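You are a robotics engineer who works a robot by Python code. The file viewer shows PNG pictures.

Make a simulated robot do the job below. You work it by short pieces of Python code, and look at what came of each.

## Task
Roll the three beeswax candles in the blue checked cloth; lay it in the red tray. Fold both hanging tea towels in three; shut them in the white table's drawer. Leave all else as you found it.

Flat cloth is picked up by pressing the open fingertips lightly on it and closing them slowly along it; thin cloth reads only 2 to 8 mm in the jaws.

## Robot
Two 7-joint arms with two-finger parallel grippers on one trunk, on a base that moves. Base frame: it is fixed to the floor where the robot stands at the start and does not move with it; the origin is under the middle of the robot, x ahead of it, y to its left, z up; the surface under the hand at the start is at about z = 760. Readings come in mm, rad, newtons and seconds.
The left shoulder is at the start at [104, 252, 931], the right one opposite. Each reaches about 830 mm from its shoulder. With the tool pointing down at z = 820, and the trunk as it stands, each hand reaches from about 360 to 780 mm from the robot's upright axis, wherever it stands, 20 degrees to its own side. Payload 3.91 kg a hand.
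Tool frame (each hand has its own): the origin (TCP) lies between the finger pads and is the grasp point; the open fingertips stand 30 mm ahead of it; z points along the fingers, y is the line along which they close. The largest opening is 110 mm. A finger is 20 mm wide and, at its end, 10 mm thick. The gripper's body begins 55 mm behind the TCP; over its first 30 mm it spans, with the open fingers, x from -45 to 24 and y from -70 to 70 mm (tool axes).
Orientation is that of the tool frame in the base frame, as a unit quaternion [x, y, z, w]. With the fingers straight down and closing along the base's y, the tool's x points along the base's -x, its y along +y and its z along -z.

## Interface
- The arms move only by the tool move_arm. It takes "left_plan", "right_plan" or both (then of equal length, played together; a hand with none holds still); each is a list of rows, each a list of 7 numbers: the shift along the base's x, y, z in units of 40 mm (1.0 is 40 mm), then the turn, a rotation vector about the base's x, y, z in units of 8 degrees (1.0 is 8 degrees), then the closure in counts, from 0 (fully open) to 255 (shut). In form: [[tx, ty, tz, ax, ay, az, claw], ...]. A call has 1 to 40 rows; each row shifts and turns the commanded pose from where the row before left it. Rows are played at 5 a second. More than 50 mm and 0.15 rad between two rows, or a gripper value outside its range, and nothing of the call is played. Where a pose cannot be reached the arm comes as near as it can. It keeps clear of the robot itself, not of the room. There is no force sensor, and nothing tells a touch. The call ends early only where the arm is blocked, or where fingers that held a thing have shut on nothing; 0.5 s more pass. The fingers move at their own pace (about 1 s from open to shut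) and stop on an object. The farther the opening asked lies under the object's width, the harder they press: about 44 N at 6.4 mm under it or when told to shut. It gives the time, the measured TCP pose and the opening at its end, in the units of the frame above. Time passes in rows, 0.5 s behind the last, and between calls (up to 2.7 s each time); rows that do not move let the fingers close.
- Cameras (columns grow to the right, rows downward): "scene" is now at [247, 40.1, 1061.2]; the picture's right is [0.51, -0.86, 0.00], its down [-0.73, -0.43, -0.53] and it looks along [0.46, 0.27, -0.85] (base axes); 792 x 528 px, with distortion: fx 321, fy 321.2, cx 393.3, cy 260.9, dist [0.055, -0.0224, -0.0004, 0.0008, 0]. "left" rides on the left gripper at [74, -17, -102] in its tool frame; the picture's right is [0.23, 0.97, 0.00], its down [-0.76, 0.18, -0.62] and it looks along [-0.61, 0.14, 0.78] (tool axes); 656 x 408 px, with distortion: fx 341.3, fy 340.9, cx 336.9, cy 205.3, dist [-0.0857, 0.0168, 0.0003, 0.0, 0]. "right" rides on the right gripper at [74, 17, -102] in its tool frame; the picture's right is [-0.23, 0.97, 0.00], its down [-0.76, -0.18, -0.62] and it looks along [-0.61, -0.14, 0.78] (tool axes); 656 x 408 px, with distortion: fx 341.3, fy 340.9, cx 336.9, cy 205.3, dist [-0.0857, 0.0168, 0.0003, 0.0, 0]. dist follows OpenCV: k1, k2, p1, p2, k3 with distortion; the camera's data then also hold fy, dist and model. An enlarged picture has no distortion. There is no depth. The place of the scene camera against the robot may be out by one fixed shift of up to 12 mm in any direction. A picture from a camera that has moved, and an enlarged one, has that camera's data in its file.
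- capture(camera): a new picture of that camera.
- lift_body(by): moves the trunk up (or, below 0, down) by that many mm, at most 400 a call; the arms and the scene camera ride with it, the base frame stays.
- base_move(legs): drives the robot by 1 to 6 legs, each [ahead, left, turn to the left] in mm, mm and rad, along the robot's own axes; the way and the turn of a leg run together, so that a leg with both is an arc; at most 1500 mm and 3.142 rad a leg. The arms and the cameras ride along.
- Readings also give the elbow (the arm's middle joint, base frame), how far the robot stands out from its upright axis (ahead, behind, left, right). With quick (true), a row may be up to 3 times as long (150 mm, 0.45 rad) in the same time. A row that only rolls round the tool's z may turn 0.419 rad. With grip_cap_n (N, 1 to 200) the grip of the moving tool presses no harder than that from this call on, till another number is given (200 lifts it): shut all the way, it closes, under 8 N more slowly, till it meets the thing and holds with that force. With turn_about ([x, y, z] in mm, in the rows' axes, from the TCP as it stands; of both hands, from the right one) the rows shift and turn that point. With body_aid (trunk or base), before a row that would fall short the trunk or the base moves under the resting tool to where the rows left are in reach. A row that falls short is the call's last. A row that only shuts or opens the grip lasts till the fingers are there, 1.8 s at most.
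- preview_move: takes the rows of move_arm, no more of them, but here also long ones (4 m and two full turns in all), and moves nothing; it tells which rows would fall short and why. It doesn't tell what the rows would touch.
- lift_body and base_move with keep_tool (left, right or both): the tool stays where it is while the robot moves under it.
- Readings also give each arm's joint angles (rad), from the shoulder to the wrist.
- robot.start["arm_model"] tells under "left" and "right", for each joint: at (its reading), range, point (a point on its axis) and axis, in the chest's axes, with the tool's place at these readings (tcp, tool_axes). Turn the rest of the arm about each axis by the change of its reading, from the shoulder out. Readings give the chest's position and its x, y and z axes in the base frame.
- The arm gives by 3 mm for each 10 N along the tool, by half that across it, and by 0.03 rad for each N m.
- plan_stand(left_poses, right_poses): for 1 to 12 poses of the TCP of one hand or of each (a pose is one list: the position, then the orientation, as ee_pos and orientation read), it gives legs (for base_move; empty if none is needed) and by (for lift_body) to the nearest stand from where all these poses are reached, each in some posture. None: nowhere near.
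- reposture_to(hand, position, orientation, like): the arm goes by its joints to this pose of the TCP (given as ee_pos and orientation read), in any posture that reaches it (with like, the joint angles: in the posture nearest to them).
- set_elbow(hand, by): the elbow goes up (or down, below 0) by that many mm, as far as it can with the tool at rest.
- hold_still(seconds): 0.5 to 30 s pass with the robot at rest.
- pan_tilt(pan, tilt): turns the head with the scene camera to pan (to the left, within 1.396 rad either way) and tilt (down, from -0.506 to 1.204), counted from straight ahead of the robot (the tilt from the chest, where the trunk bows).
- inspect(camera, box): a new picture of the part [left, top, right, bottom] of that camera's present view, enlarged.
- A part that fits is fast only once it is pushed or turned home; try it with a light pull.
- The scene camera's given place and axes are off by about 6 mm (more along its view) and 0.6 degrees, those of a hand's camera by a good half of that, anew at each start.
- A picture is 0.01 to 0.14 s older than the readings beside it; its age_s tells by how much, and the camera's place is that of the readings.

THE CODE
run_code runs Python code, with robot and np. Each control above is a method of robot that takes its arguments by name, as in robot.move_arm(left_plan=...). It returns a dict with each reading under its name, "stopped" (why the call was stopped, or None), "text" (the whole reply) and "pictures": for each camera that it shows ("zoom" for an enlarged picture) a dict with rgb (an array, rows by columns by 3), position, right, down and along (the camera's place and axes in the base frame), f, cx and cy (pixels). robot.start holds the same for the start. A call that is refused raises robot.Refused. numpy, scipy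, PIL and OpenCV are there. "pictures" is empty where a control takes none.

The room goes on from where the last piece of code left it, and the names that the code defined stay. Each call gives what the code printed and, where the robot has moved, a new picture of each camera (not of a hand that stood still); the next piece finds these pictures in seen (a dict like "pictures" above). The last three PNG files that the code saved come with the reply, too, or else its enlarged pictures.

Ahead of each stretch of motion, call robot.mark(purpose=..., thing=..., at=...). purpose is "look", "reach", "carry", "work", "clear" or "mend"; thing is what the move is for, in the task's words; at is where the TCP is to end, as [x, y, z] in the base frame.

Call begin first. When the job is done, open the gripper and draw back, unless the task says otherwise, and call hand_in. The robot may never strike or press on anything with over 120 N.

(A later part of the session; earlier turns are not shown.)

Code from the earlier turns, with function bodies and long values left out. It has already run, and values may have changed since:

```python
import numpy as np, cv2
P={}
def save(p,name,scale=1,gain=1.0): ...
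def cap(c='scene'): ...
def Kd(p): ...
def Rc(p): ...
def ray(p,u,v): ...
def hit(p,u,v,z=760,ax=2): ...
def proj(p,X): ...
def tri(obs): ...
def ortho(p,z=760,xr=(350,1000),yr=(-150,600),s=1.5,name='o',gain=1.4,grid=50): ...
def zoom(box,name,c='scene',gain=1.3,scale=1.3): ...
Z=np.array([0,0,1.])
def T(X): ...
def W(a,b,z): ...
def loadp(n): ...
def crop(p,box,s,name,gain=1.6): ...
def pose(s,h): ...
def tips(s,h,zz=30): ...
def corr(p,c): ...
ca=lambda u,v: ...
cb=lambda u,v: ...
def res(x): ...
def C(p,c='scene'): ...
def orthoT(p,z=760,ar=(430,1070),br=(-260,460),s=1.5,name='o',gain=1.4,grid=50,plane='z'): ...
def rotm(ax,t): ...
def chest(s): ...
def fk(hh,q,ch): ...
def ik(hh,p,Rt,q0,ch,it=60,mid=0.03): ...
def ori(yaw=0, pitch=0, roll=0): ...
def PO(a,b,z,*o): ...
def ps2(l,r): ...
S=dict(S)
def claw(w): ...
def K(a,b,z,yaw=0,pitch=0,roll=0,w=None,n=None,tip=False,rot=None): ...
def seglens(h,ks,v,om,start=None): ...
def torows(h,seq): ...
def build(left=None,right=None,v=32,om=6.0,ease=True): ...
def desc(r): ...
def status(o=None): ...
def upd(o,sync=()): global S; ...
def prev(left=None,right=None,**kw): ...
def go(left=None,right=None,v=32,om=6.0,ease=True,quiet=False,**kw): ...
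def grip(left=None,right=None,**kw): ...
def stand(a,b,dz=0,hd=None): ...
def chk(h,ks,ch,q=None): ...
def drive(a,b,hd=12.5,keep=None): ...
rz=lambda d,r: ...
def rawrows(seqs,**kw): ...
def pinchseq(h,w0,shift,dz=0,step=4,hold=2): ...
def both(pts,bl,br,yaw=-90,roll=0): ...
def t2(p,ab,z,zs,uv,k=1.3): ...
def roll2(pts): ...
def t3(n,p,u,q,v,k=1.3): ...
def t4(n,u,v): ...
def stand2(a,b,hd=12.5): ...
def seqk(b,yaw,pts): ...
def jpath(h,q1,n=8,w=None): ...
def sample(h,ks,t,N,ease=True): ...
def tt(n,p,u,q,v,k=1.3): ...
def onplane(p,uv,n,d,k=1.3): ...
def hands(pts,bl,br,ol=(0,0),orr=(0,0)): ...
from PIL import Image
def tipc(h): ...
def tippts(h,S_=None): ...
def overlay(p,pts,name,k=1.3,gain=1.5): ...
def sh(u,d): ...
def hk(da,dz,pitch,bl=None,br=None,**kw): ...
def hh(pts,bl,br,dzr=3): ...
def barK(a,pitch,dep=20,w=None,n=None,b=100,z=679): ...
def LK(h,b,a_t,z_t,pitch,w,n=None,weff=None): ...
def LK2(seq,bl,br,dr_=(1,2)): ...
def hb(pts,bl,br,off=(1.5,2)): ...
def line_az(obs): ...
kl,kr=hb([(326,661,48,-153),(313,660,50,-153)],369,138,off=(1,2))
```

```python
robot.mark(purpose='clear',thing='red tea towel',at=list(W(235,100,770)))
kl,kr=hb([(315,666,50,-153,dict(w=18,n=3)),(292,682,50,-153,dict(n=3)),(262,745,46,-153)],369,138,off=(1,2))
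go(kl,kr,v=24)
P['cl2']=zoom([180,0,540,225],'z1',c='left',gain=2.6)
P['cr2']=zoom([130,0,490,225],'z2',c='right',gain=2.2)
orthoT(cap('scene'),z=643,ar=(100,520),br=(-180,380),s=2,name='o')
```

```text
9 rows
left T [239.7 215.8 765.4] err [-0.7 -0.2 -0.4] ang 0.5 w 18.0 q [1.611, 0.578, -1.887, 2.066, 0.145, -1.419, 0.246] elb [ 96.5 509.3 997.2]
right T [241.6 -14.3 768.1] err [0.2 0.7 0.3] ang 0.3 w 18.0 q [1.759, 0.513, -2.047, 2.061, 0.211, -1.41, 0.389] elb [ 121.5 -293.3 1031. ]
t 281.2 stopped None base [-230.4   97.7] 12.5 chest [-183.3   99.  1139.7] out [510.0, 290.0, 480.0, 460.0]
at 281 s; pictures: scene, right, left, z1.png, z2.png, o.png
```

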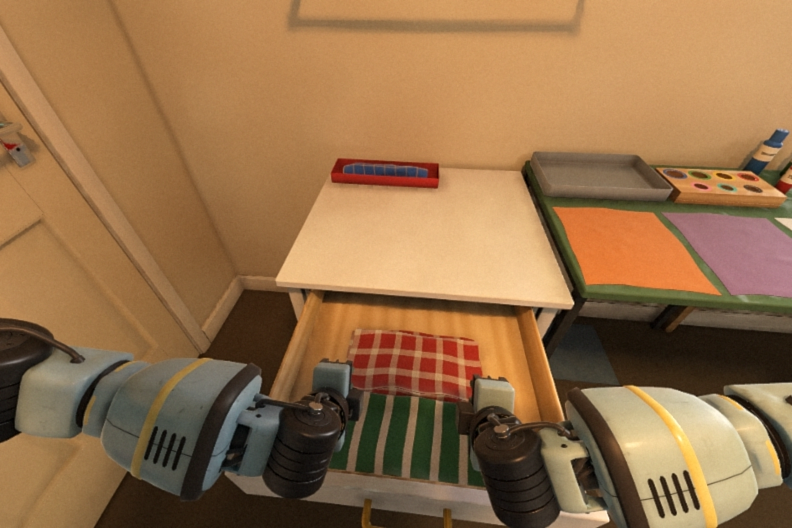

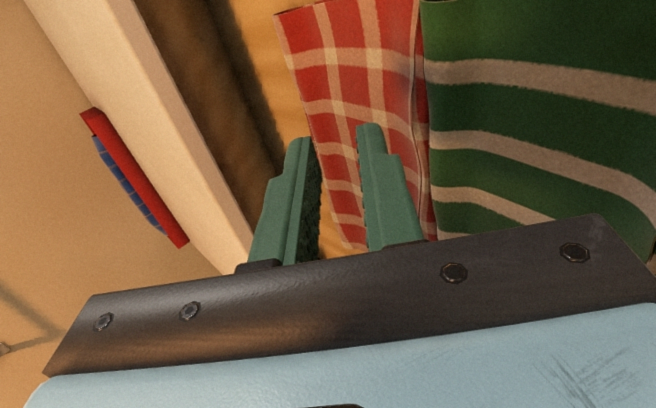

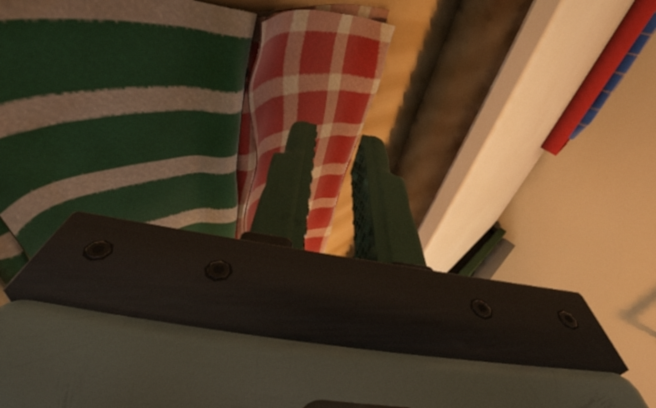

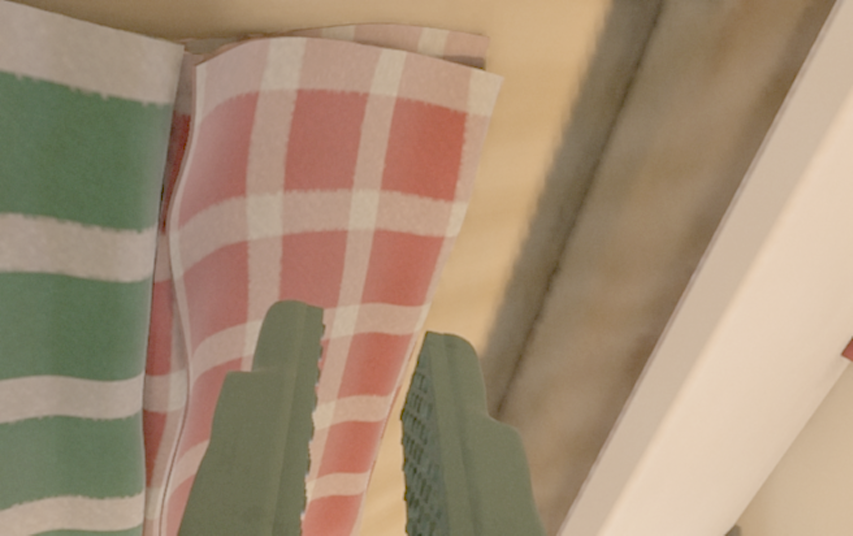

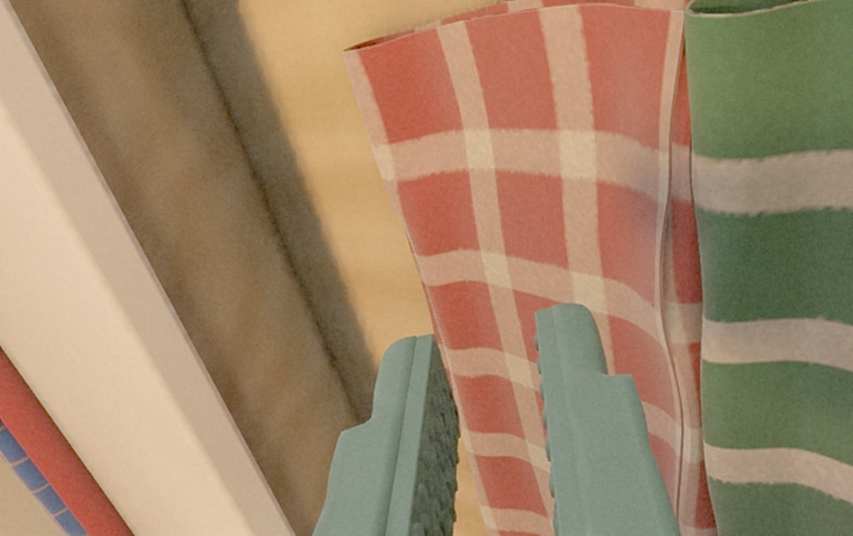

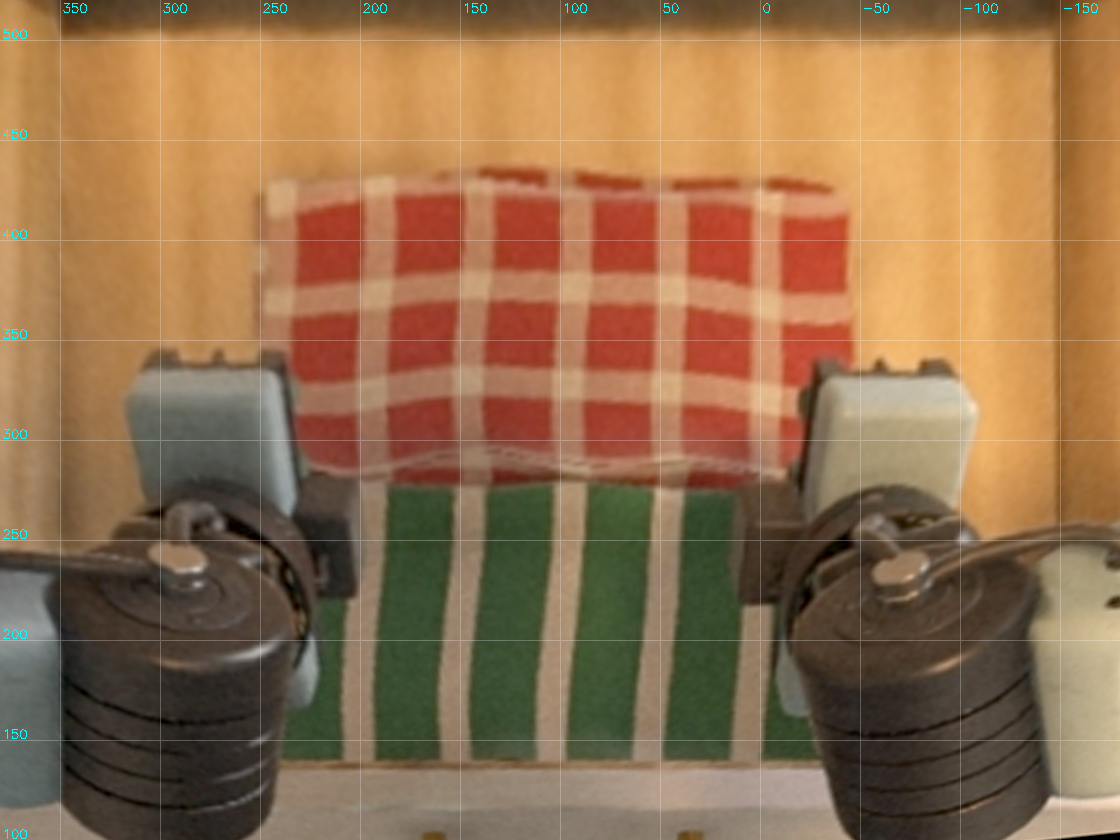

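```python
robot.mark(purpose='reach',thing="white table's drawer",at=list(W(58,100,736)))
kl=[K(185,160,792,-90,42,tip=True),K(88,108,786,-90,39,tip=True,w=0),K(78,100,714,-90,42,tip=True)]
kr=[K(255,-60,795,90,50,tip=True),K(248,-130,835,90,54,tip=True,w=50),K(245,-175,850,90,56,tip=True)]
ch=chest(S); chk('left',kl,ch); chk('right',kr,ch)
print(prev(kl,kr))
go(kl,kr,v=28,grip_cap_n=20)
P['fin']=zoom([300,300,530,500],'z3',gain=1.8)
orthoT(cap('scene'),z=643,ar=(100,520),br=(-180,380),s=2,name='o')
```

```text
left [164.9 160.  814.3] e 0.0 0.00 [ 1.59  0.41 -1.81  2.25  0.28 -1.76  0.28] elb [115.2 457.4 984.4]
left [ 69.1 108.  809.3] e 0.1 0.00 [ 1.6   0.1  -1.96  2.29  0.4  -1.99  0.59] elb [130.  357.8 975.2]
left [ 57.9 100.  736.3] e 0.0 0.00 [ 1.49  0.06 -2.13  2.11  0.22 -1.9   0.64] elb [108.7 344.4 940.1]
right [232.  -60.  814.3] e 0.0 0.00 [ 1.81  0.7  -2.04  2.25  0.14 -1.45  0.34] elb [  96.5 -345.7 1053. ]
right [ 223.7 -130.   852.6] e 0.0 0.00 [ 1.86  0.98 -2.04  2.4   0.03 -1.36  0.25] elb [  35.3 -415.  1077.8]
right [ 220.1 -175.   866.8] e 0.0 0.00 [ 1.85  1.18 -2.02  2.44 -0.03 -1.23  0.18] elb [ -18.4 -450.  1087.4]
10 rows: every row is in reach
None
11 rows
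left T [ 57.8  99.4 736.3] err [-0.1 -0.6  0. ] ang 0.3 w 0.0 q [1.436, 0.087, -2.084, 2.108, 0.162, -1.911, 0.576] elb [ 98.7 353.8 927.1]
right T [ 220.  -174.3  866.7] err [-0.1  0.7 -0.1] ang 0.2 w 49.0 q [1.984, 1.147, -2.173, 2.44, -0.03, -1.232, 0.244] elb [  -6.8 -446.  1103. ]
t 283.9 stopped None base [-230.3   97.7] 12.5 chest [-183.3   99.1 1139.7] out [490.0, 290.0, 330.0, 620.0]
at 284 s; pictures: scene, right, left, z3.png, o.png
```

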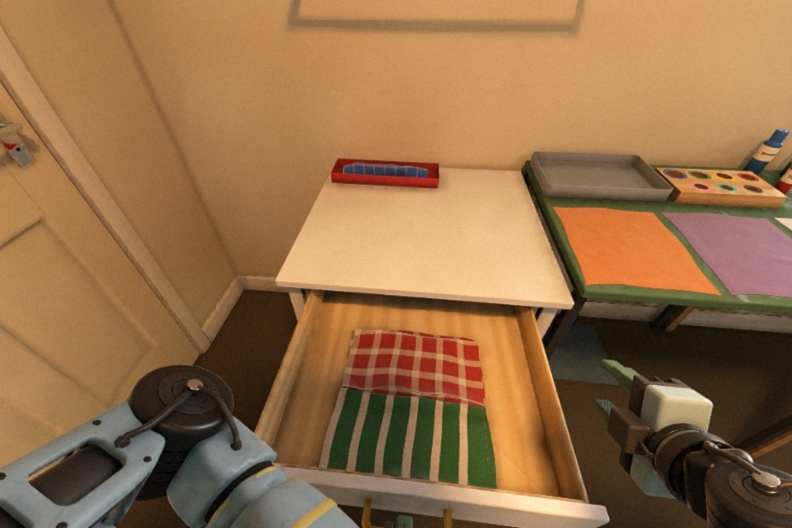

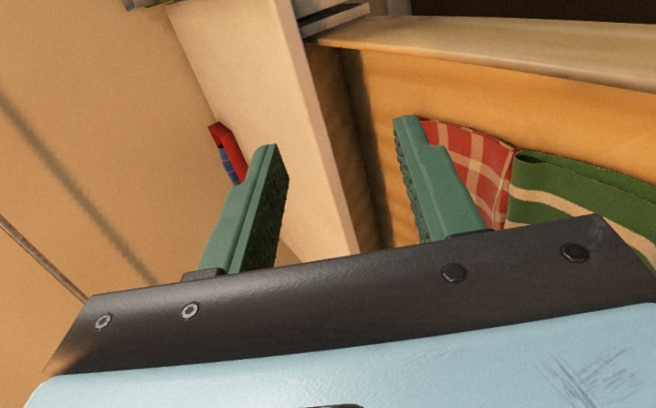

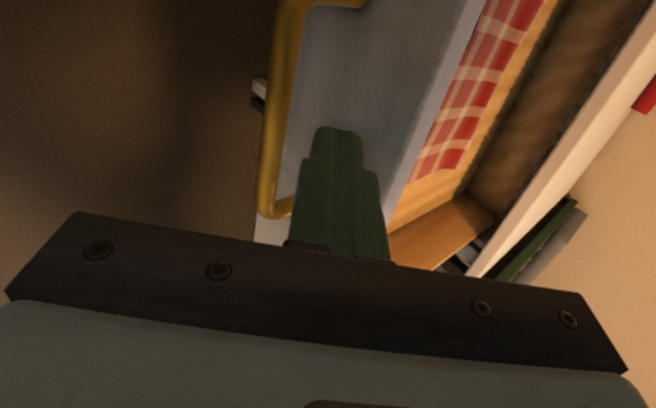

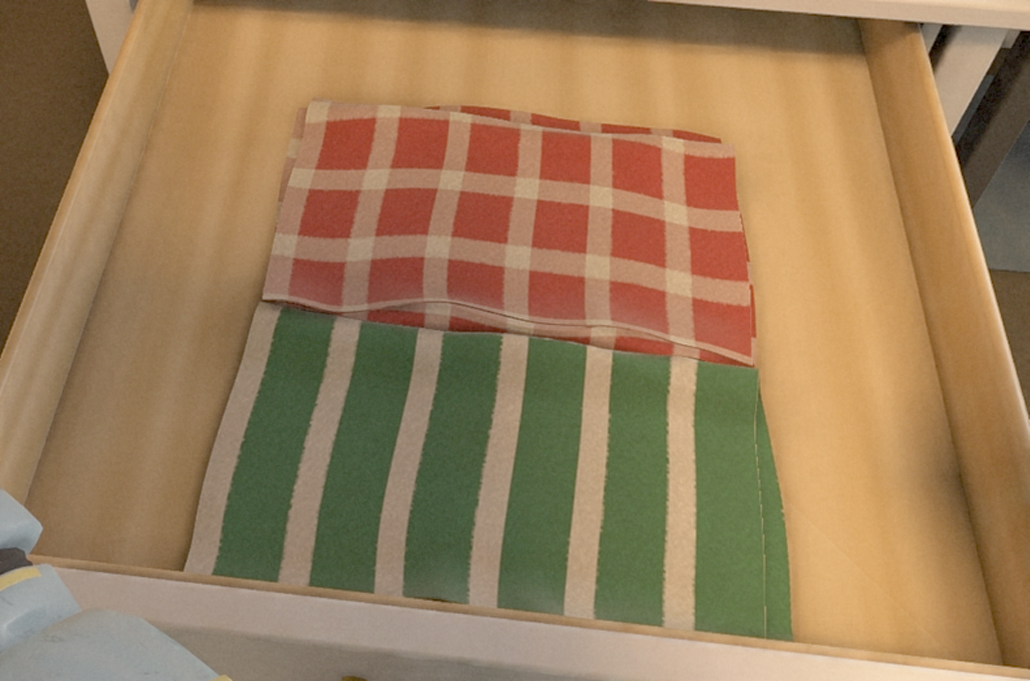

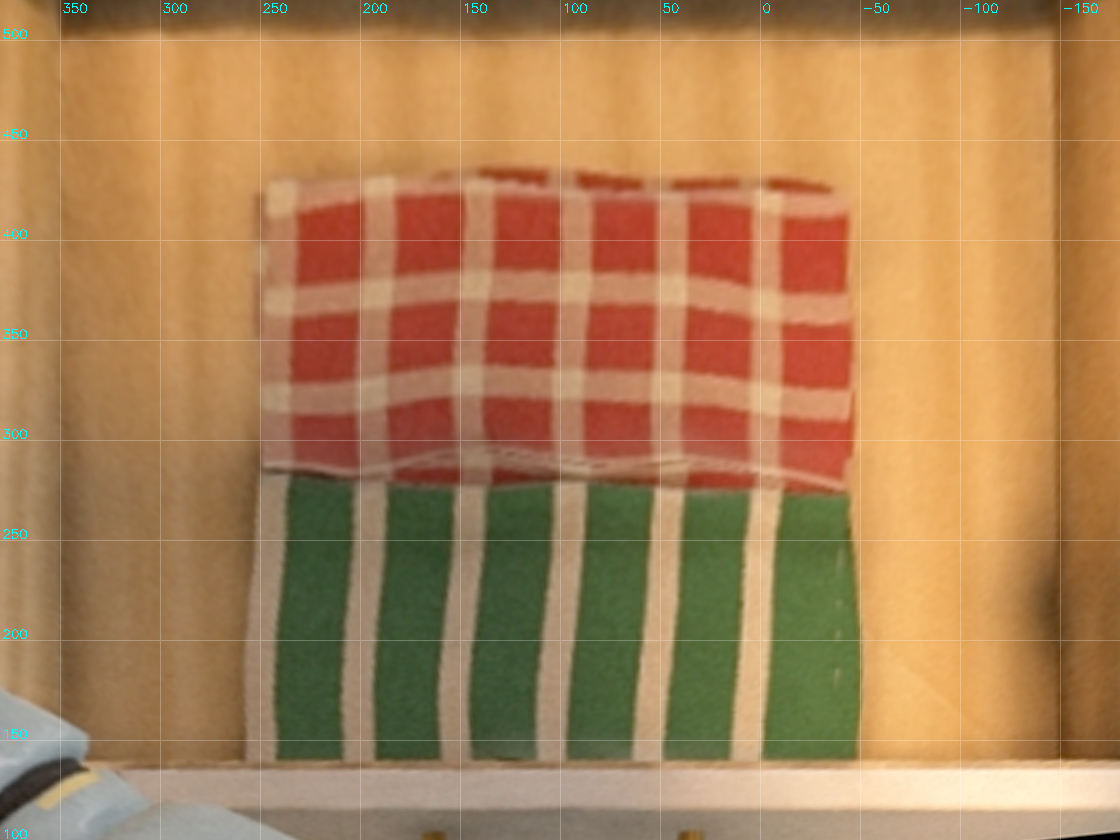

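```python
robot.mark(purpose='work',thing="white table's drawer",at=list(W(440,100,724)))
kl=[K(98,100,710,-90,43,tip=True,n=3),K(130,100,709,-90,45,tip=True,n=2),K(270,100,708,-90,52,tip=True,n=6),K(420,100,708,-90,58,tip=True,n=7),K(450,100,708,-90,59,tip=True,n=3),K(462,100,708,-90,59,tip=True,n=3)]
ch=chest(S); chk('left',kl,ch)
print(prev(kl,None))
go(kl,None)
P['cl2']=zoom([200,0,520,200],'z1',c='left',gain=2.4)
P['c1']=zoom([270,250,590,400],'z3',gain=1.8)
```

```text
left [ 77.5 100.  731.9] e 0.0 0.00 [ 1.44  0.11 -2.06  2.07  0.14 -1.87  0.54] elb [100.4 362.1 928.8]
left [108.8 100.  730.2] e 0.0 0.00 [ 1.46  0.14 -2.04  2.02  0.12 -1.8   0.49] elb [104.  371.3 934.4]
left [246.4 100.  726.5] e 0.0 0.00 [ 1.56  0.18 -1.96  1.72  0.09 -1.49  0.38] elb [121.7 383.3 963.3]
left [394.6 100.  723.9] e 0.0 0.00 [ 1.58  0.08 -1.89  1.2   0.07 -1.09  0.28] elb [128.6 349.8 972.4]
left [424.3 100.  723.5] e 0.0 0.00 [ 1.56  0.04 -1.84  1.05  0.05 -1.    0.24] elb [125.8 335.2 968.1]
left [436.3 100.  723.5] e 0.0 0.00 [ 1.55  0.02 -1.8   0.98  0.04 -0.95  0.2 ] elb [123.5 328.5 964.8]
24 rows: every row is in reach
None
24 rows
left T [434.7  99.8 723.2] err [-1.6 -0.2 -0.3] ang 0.3 w 0.0 q [1.632, -0.009, -1.977, 0.984, 0.145, -0.949, 0.328] elb [133.6 320.6 985.1]
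right T [ 219.8 -174.3  866.5] err [-0.3  0.7 -0.3] ang 0.1 w 49.0 q [1.983, 1.145, -2.173, 2.438, -0.03, -1.232, 0.244] elb [  -6.7 -445.1 1103. ]
t 288.9 stopped None base [-230.4   97.7] 12.5 chest [-183.6   99.2 1139.8] out [700.0, 290.0, 320.0, 610.0]
at 289 s; pictures: scene, left, z1.png, z3.png
```

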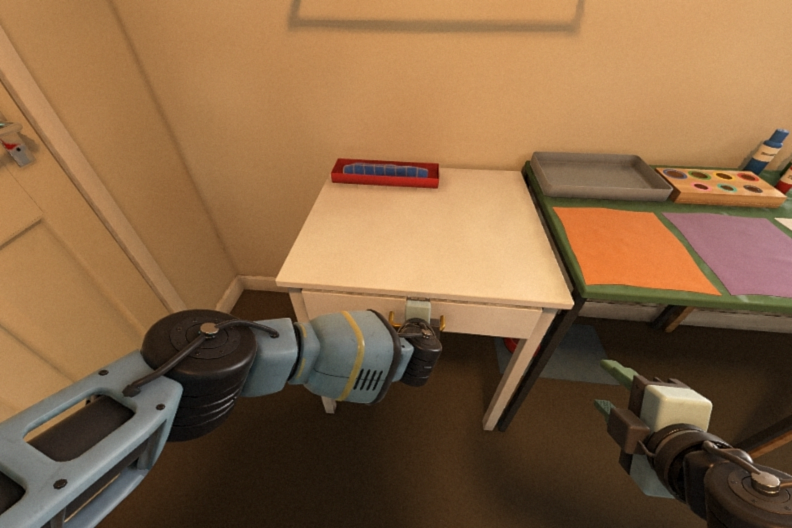

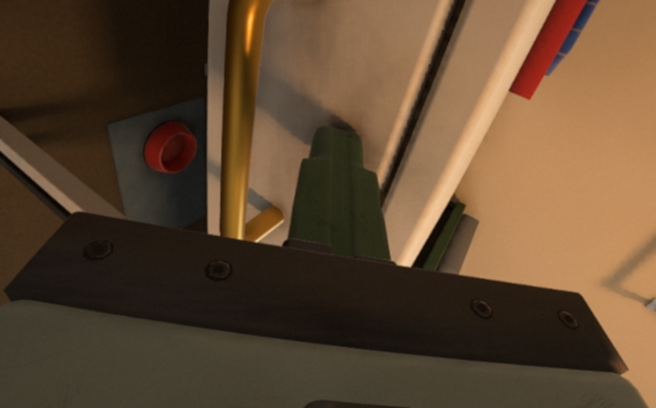

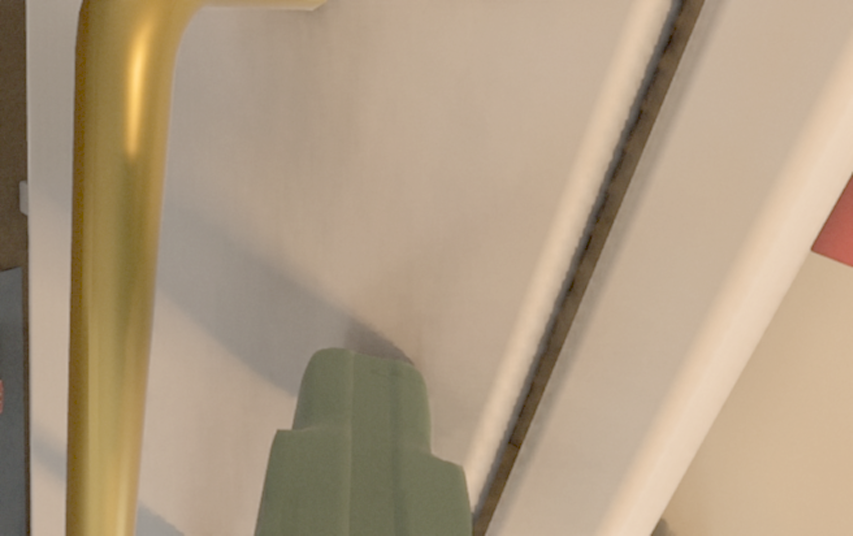

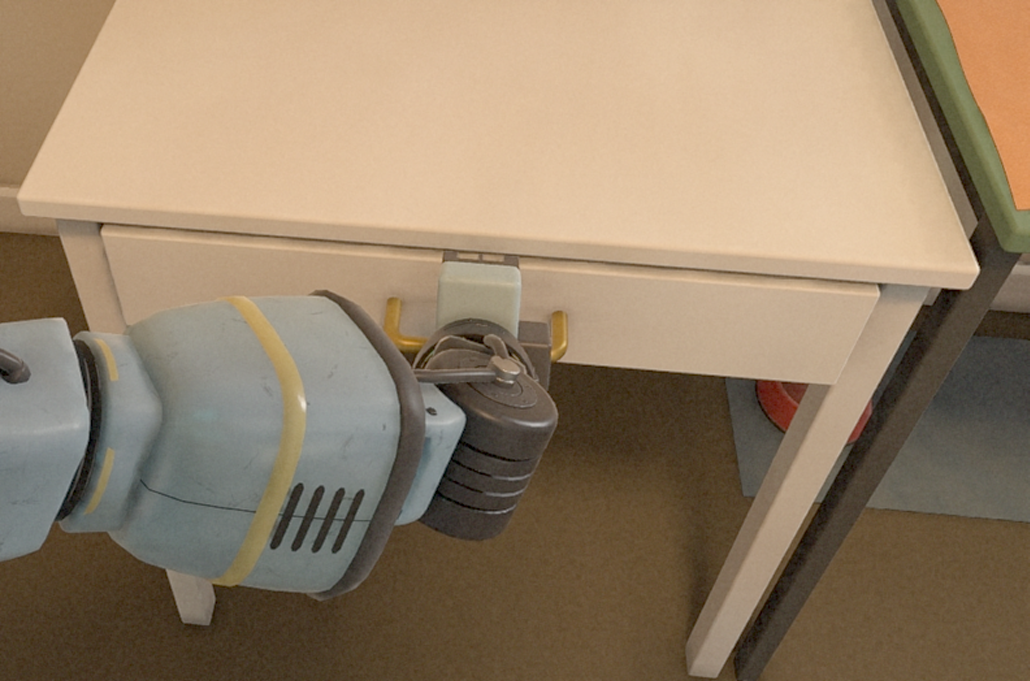

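```python
P['hs3']=zoom([330,230,530,363],'z1',gain=1.6)
print('before',[T(onplane(P['hs2'],uv,Z,680)).round(1) for uv in ((321,406),(581,427))])
print('now',[T(onplane(P['c1'],uv,Z,680)).round(1) for uv in ((394,298),(560,311))])
a_=np.clip(255*(P['hs2']['rgb']/255.)**(1/1.6),0,255).astype(np.uint8); b_=np.clip(255*(P['hs3']['rgb']/255.)**(1/1.6),0,255).astype(np.uint8)
Image.fromarray(np.hstack([a_[250:450,400:792],b_[250:450,400:792]])).resize((1568,400)).save('z2.png')
```

```text
before [array([467.4, 161. , 680. ]), array([467.1,  39.4, 680. ])]
now [array([460.2, 160.6, 680. ]), array([460.4,  38.8, 680. ])]
at 289 s; pictures: z1.png, z2.png
```

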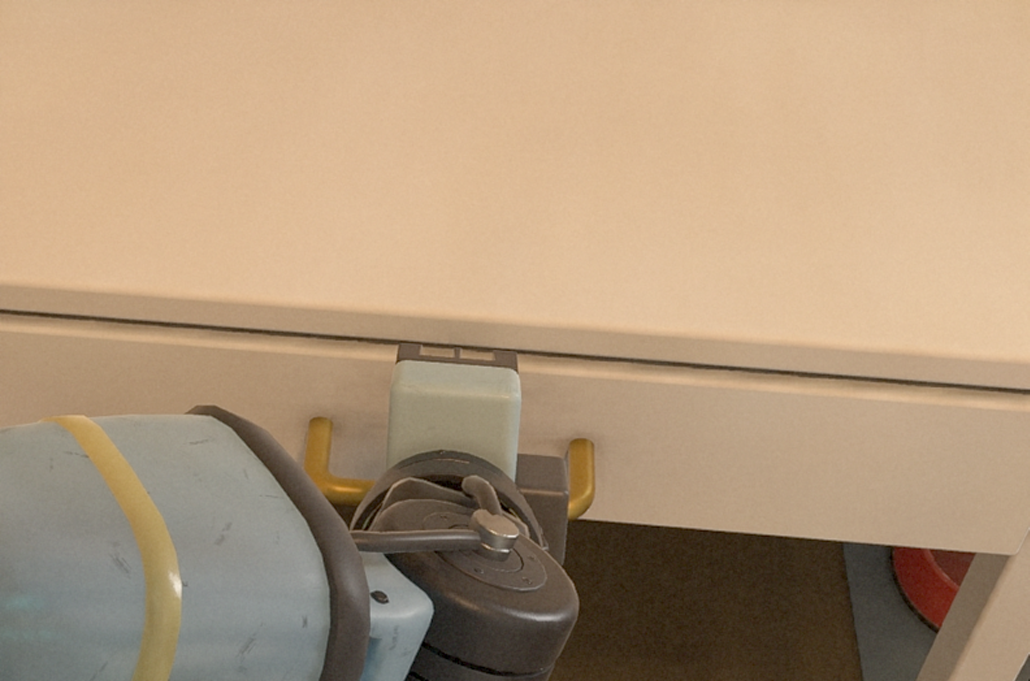

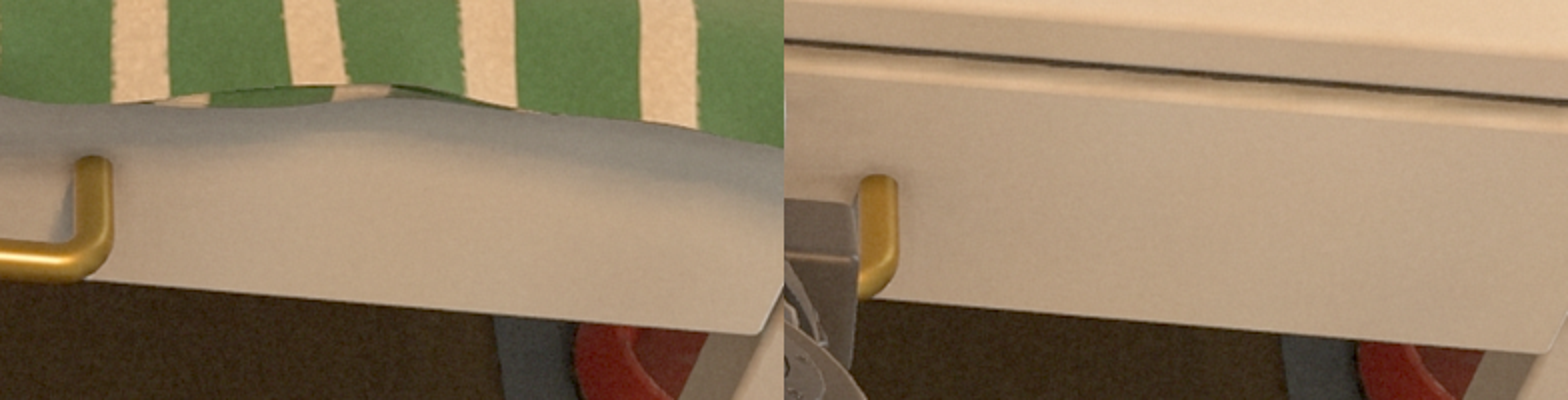

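```python
go([K(472,100,708,-90,59,tip=True,n=4)],None)
P['hs3']=zoom([330,230,530,363],'z1',gain=1.6)
b_=np.clip(255*(P['hs3']['rgb']/255.)**(1/1.6),0,255).astype(np.uint8)
Image.fromarray(np.hstack([a_[250:450,400:792],b_[250:450,400:792]])).resize((1568,400)).save('z2.png')
```

```text
4 rows
left T [441.1 100.  723.1] err [-5.2 -0.  -0.4] ang 0.3 w 0.0 q [1.644, -0.03, -2.004, 0.942, 0.175, -0.92, 0.333] elb [134.3 314.5 987.9]
right T [ 219.2 -174.3  867. ] err [-1.   0.7  0.2] ang 0.2 w 49.0 q [1.984, 1.147, -2.171, 2.44, -0.028, -1.234, 0.243] elb [  -6.8 -445.9 1102.8]
t 289.8 stopped None base [-234.3   99.7] 12.4 chest [-184.2   99.5 1139.1] out [700.0, 290.0, 320.0, 610.0]
at 290 s; pictures: scene, left, z1.png, z2.png
```

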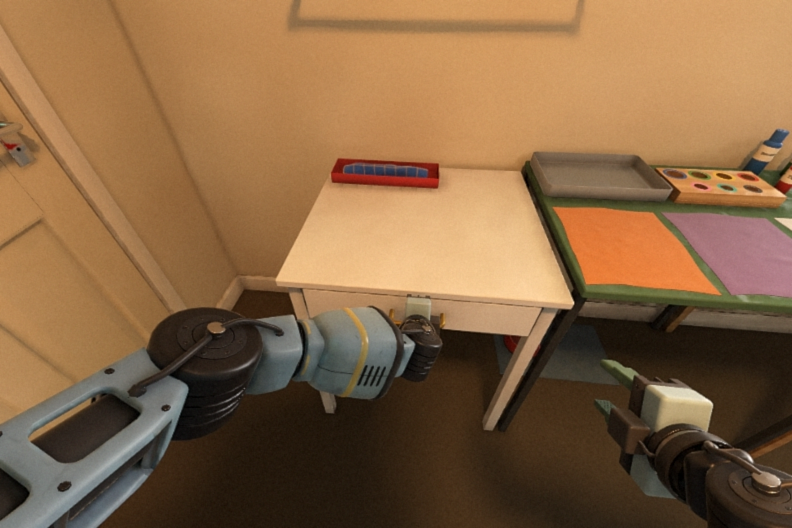

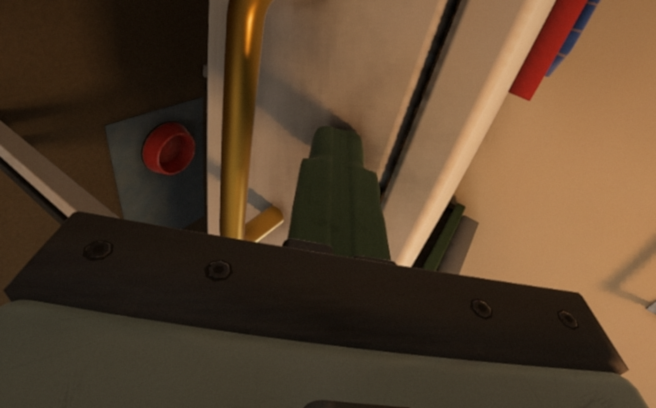

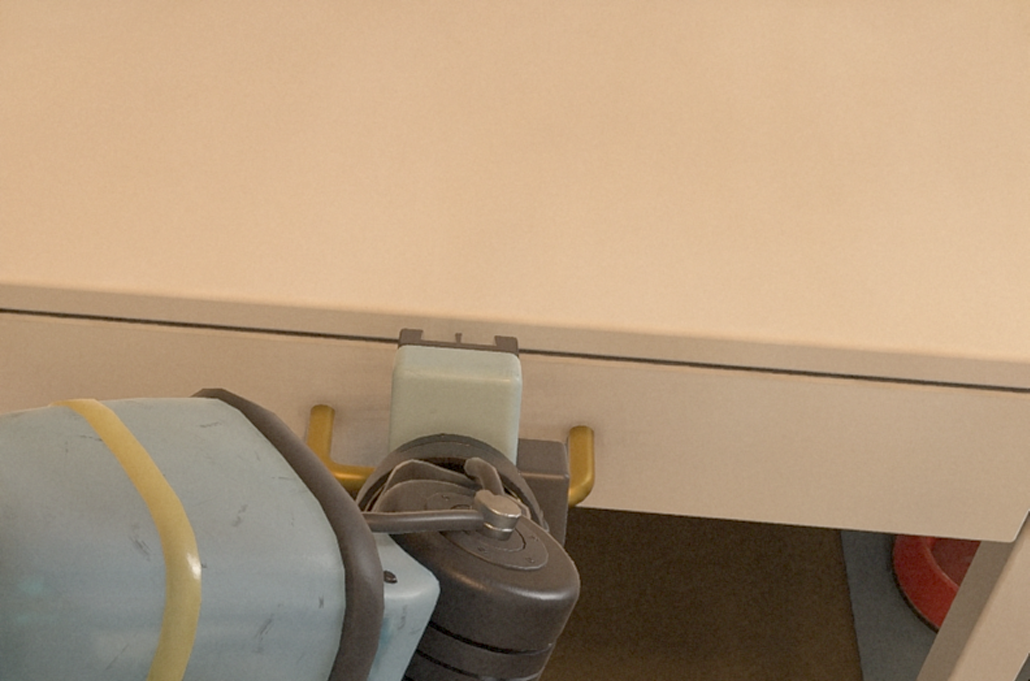

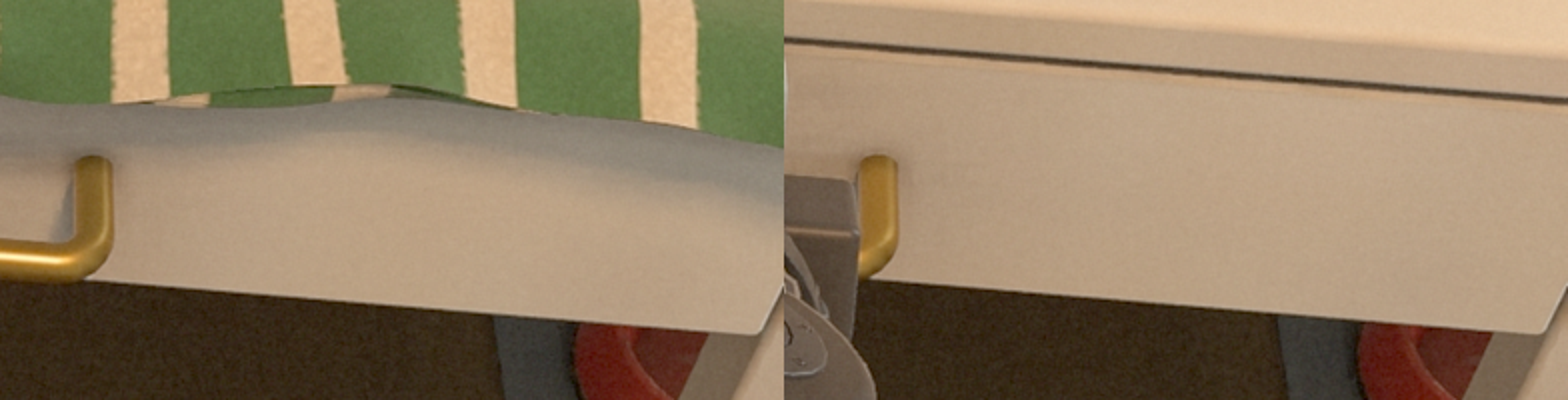

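```python
robot.mark(purpose='clear',thing="white table's drawer",at=list(W(235,300,866)))
kl=[K(430,100,730,-90,59,tip=True),K(350,170,790,-90,58,tip=True,w=50),K(260,300,850,-90,56,tip=True)]
print(prev(kl,None))
go(kl,None,v=30)
P['t1']=zoom([320,140,450,210],'z1',gain=1.6)
P['t2']=zoom([260,230,600,456],'z2',gain=1.6)
P['t3']=zoom([500,100,792,330],'z3',gain=1.5)
```

```text
11 rows: every row is in reach
None
12 rows
left T [234.5 299.1 866.6] err [-0.6 -0.9 -0.2] ang 0.5 w 50.0 q [1.977, 0.841, -2.136, 2.382, 0.07, -1.426, 0.358] elb [  72.8  581.9 1097. ]
right T [ 219.9 -174.5  866.6] err [-0.2  0.5 -0.2] ang 0.2 w 49.0 q [1.984, 1.145, -2.173, 2.438, -0.03, -1.232, 0.244] elb [  -6.8 -445.9 1102.8]
t 292.6 stopped None base [-234.2   99.6] 12.4 chest [-183.1   99.1 1139.6] out [510.0, 290.0, 560.0, 620.0]
at 293 s; pictures: scene, left, z1.png, z2.png, z3.png
```

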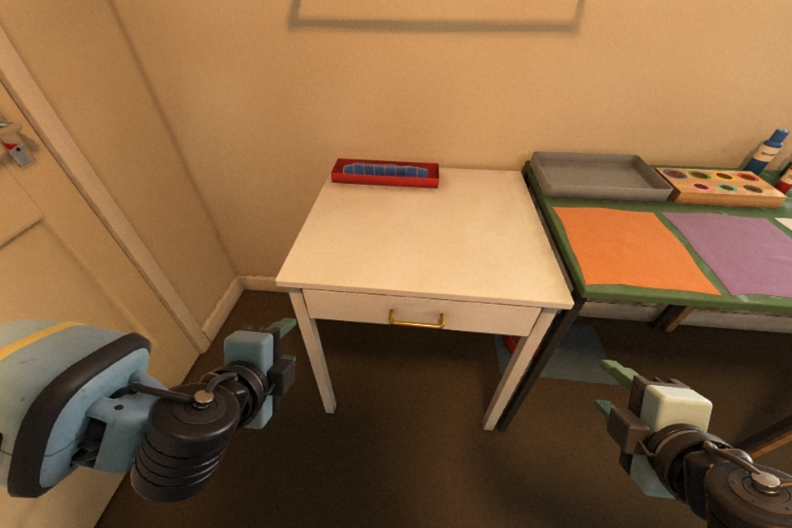

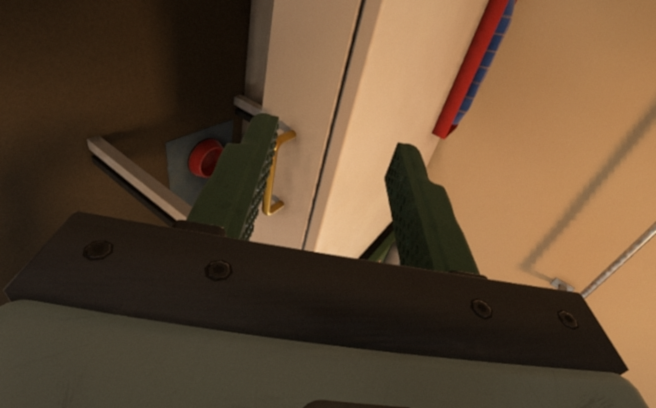

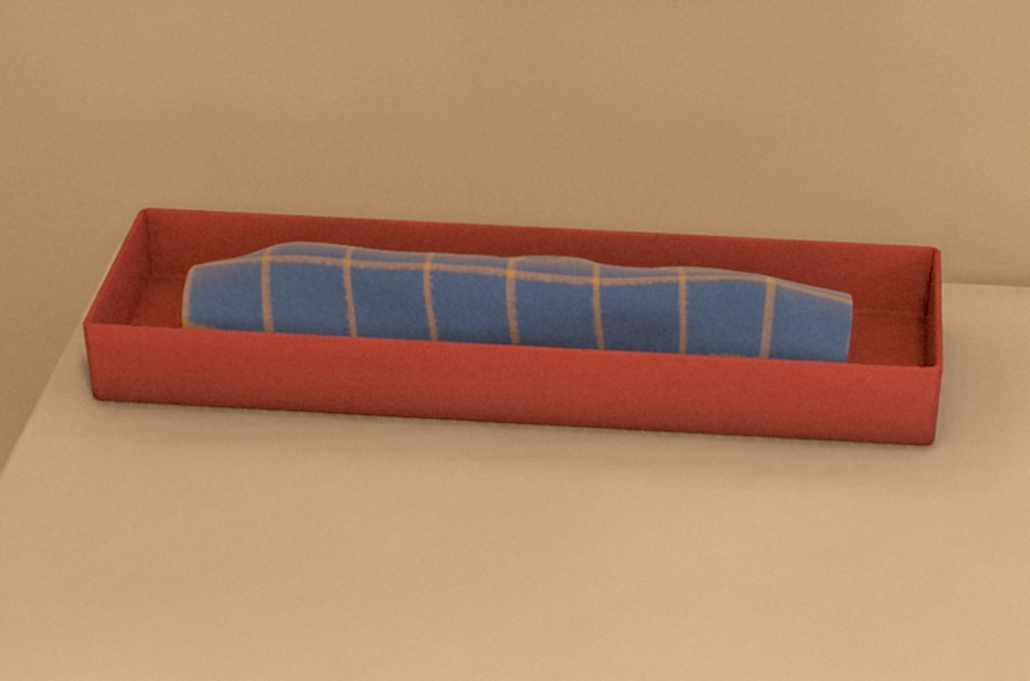

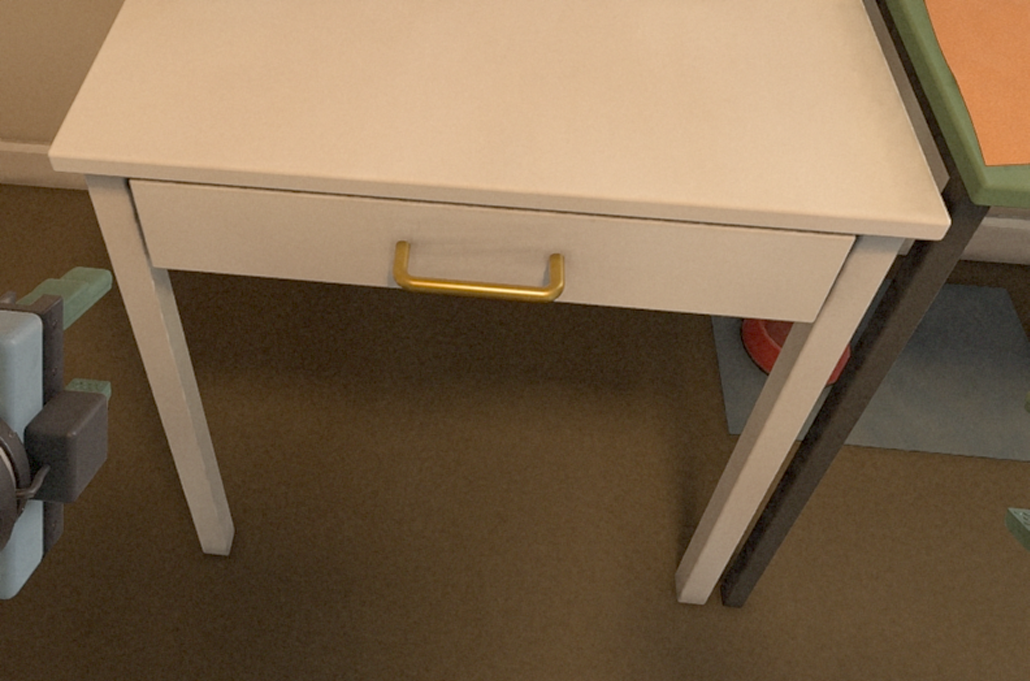

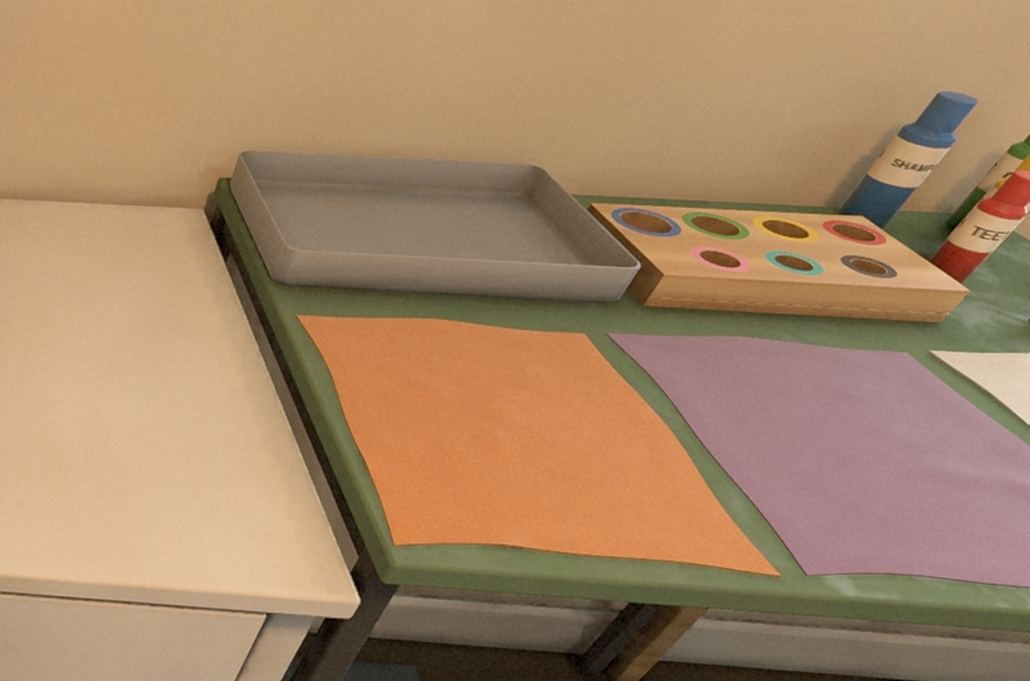

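Request:
hand_in()

```text
Handed in.
```

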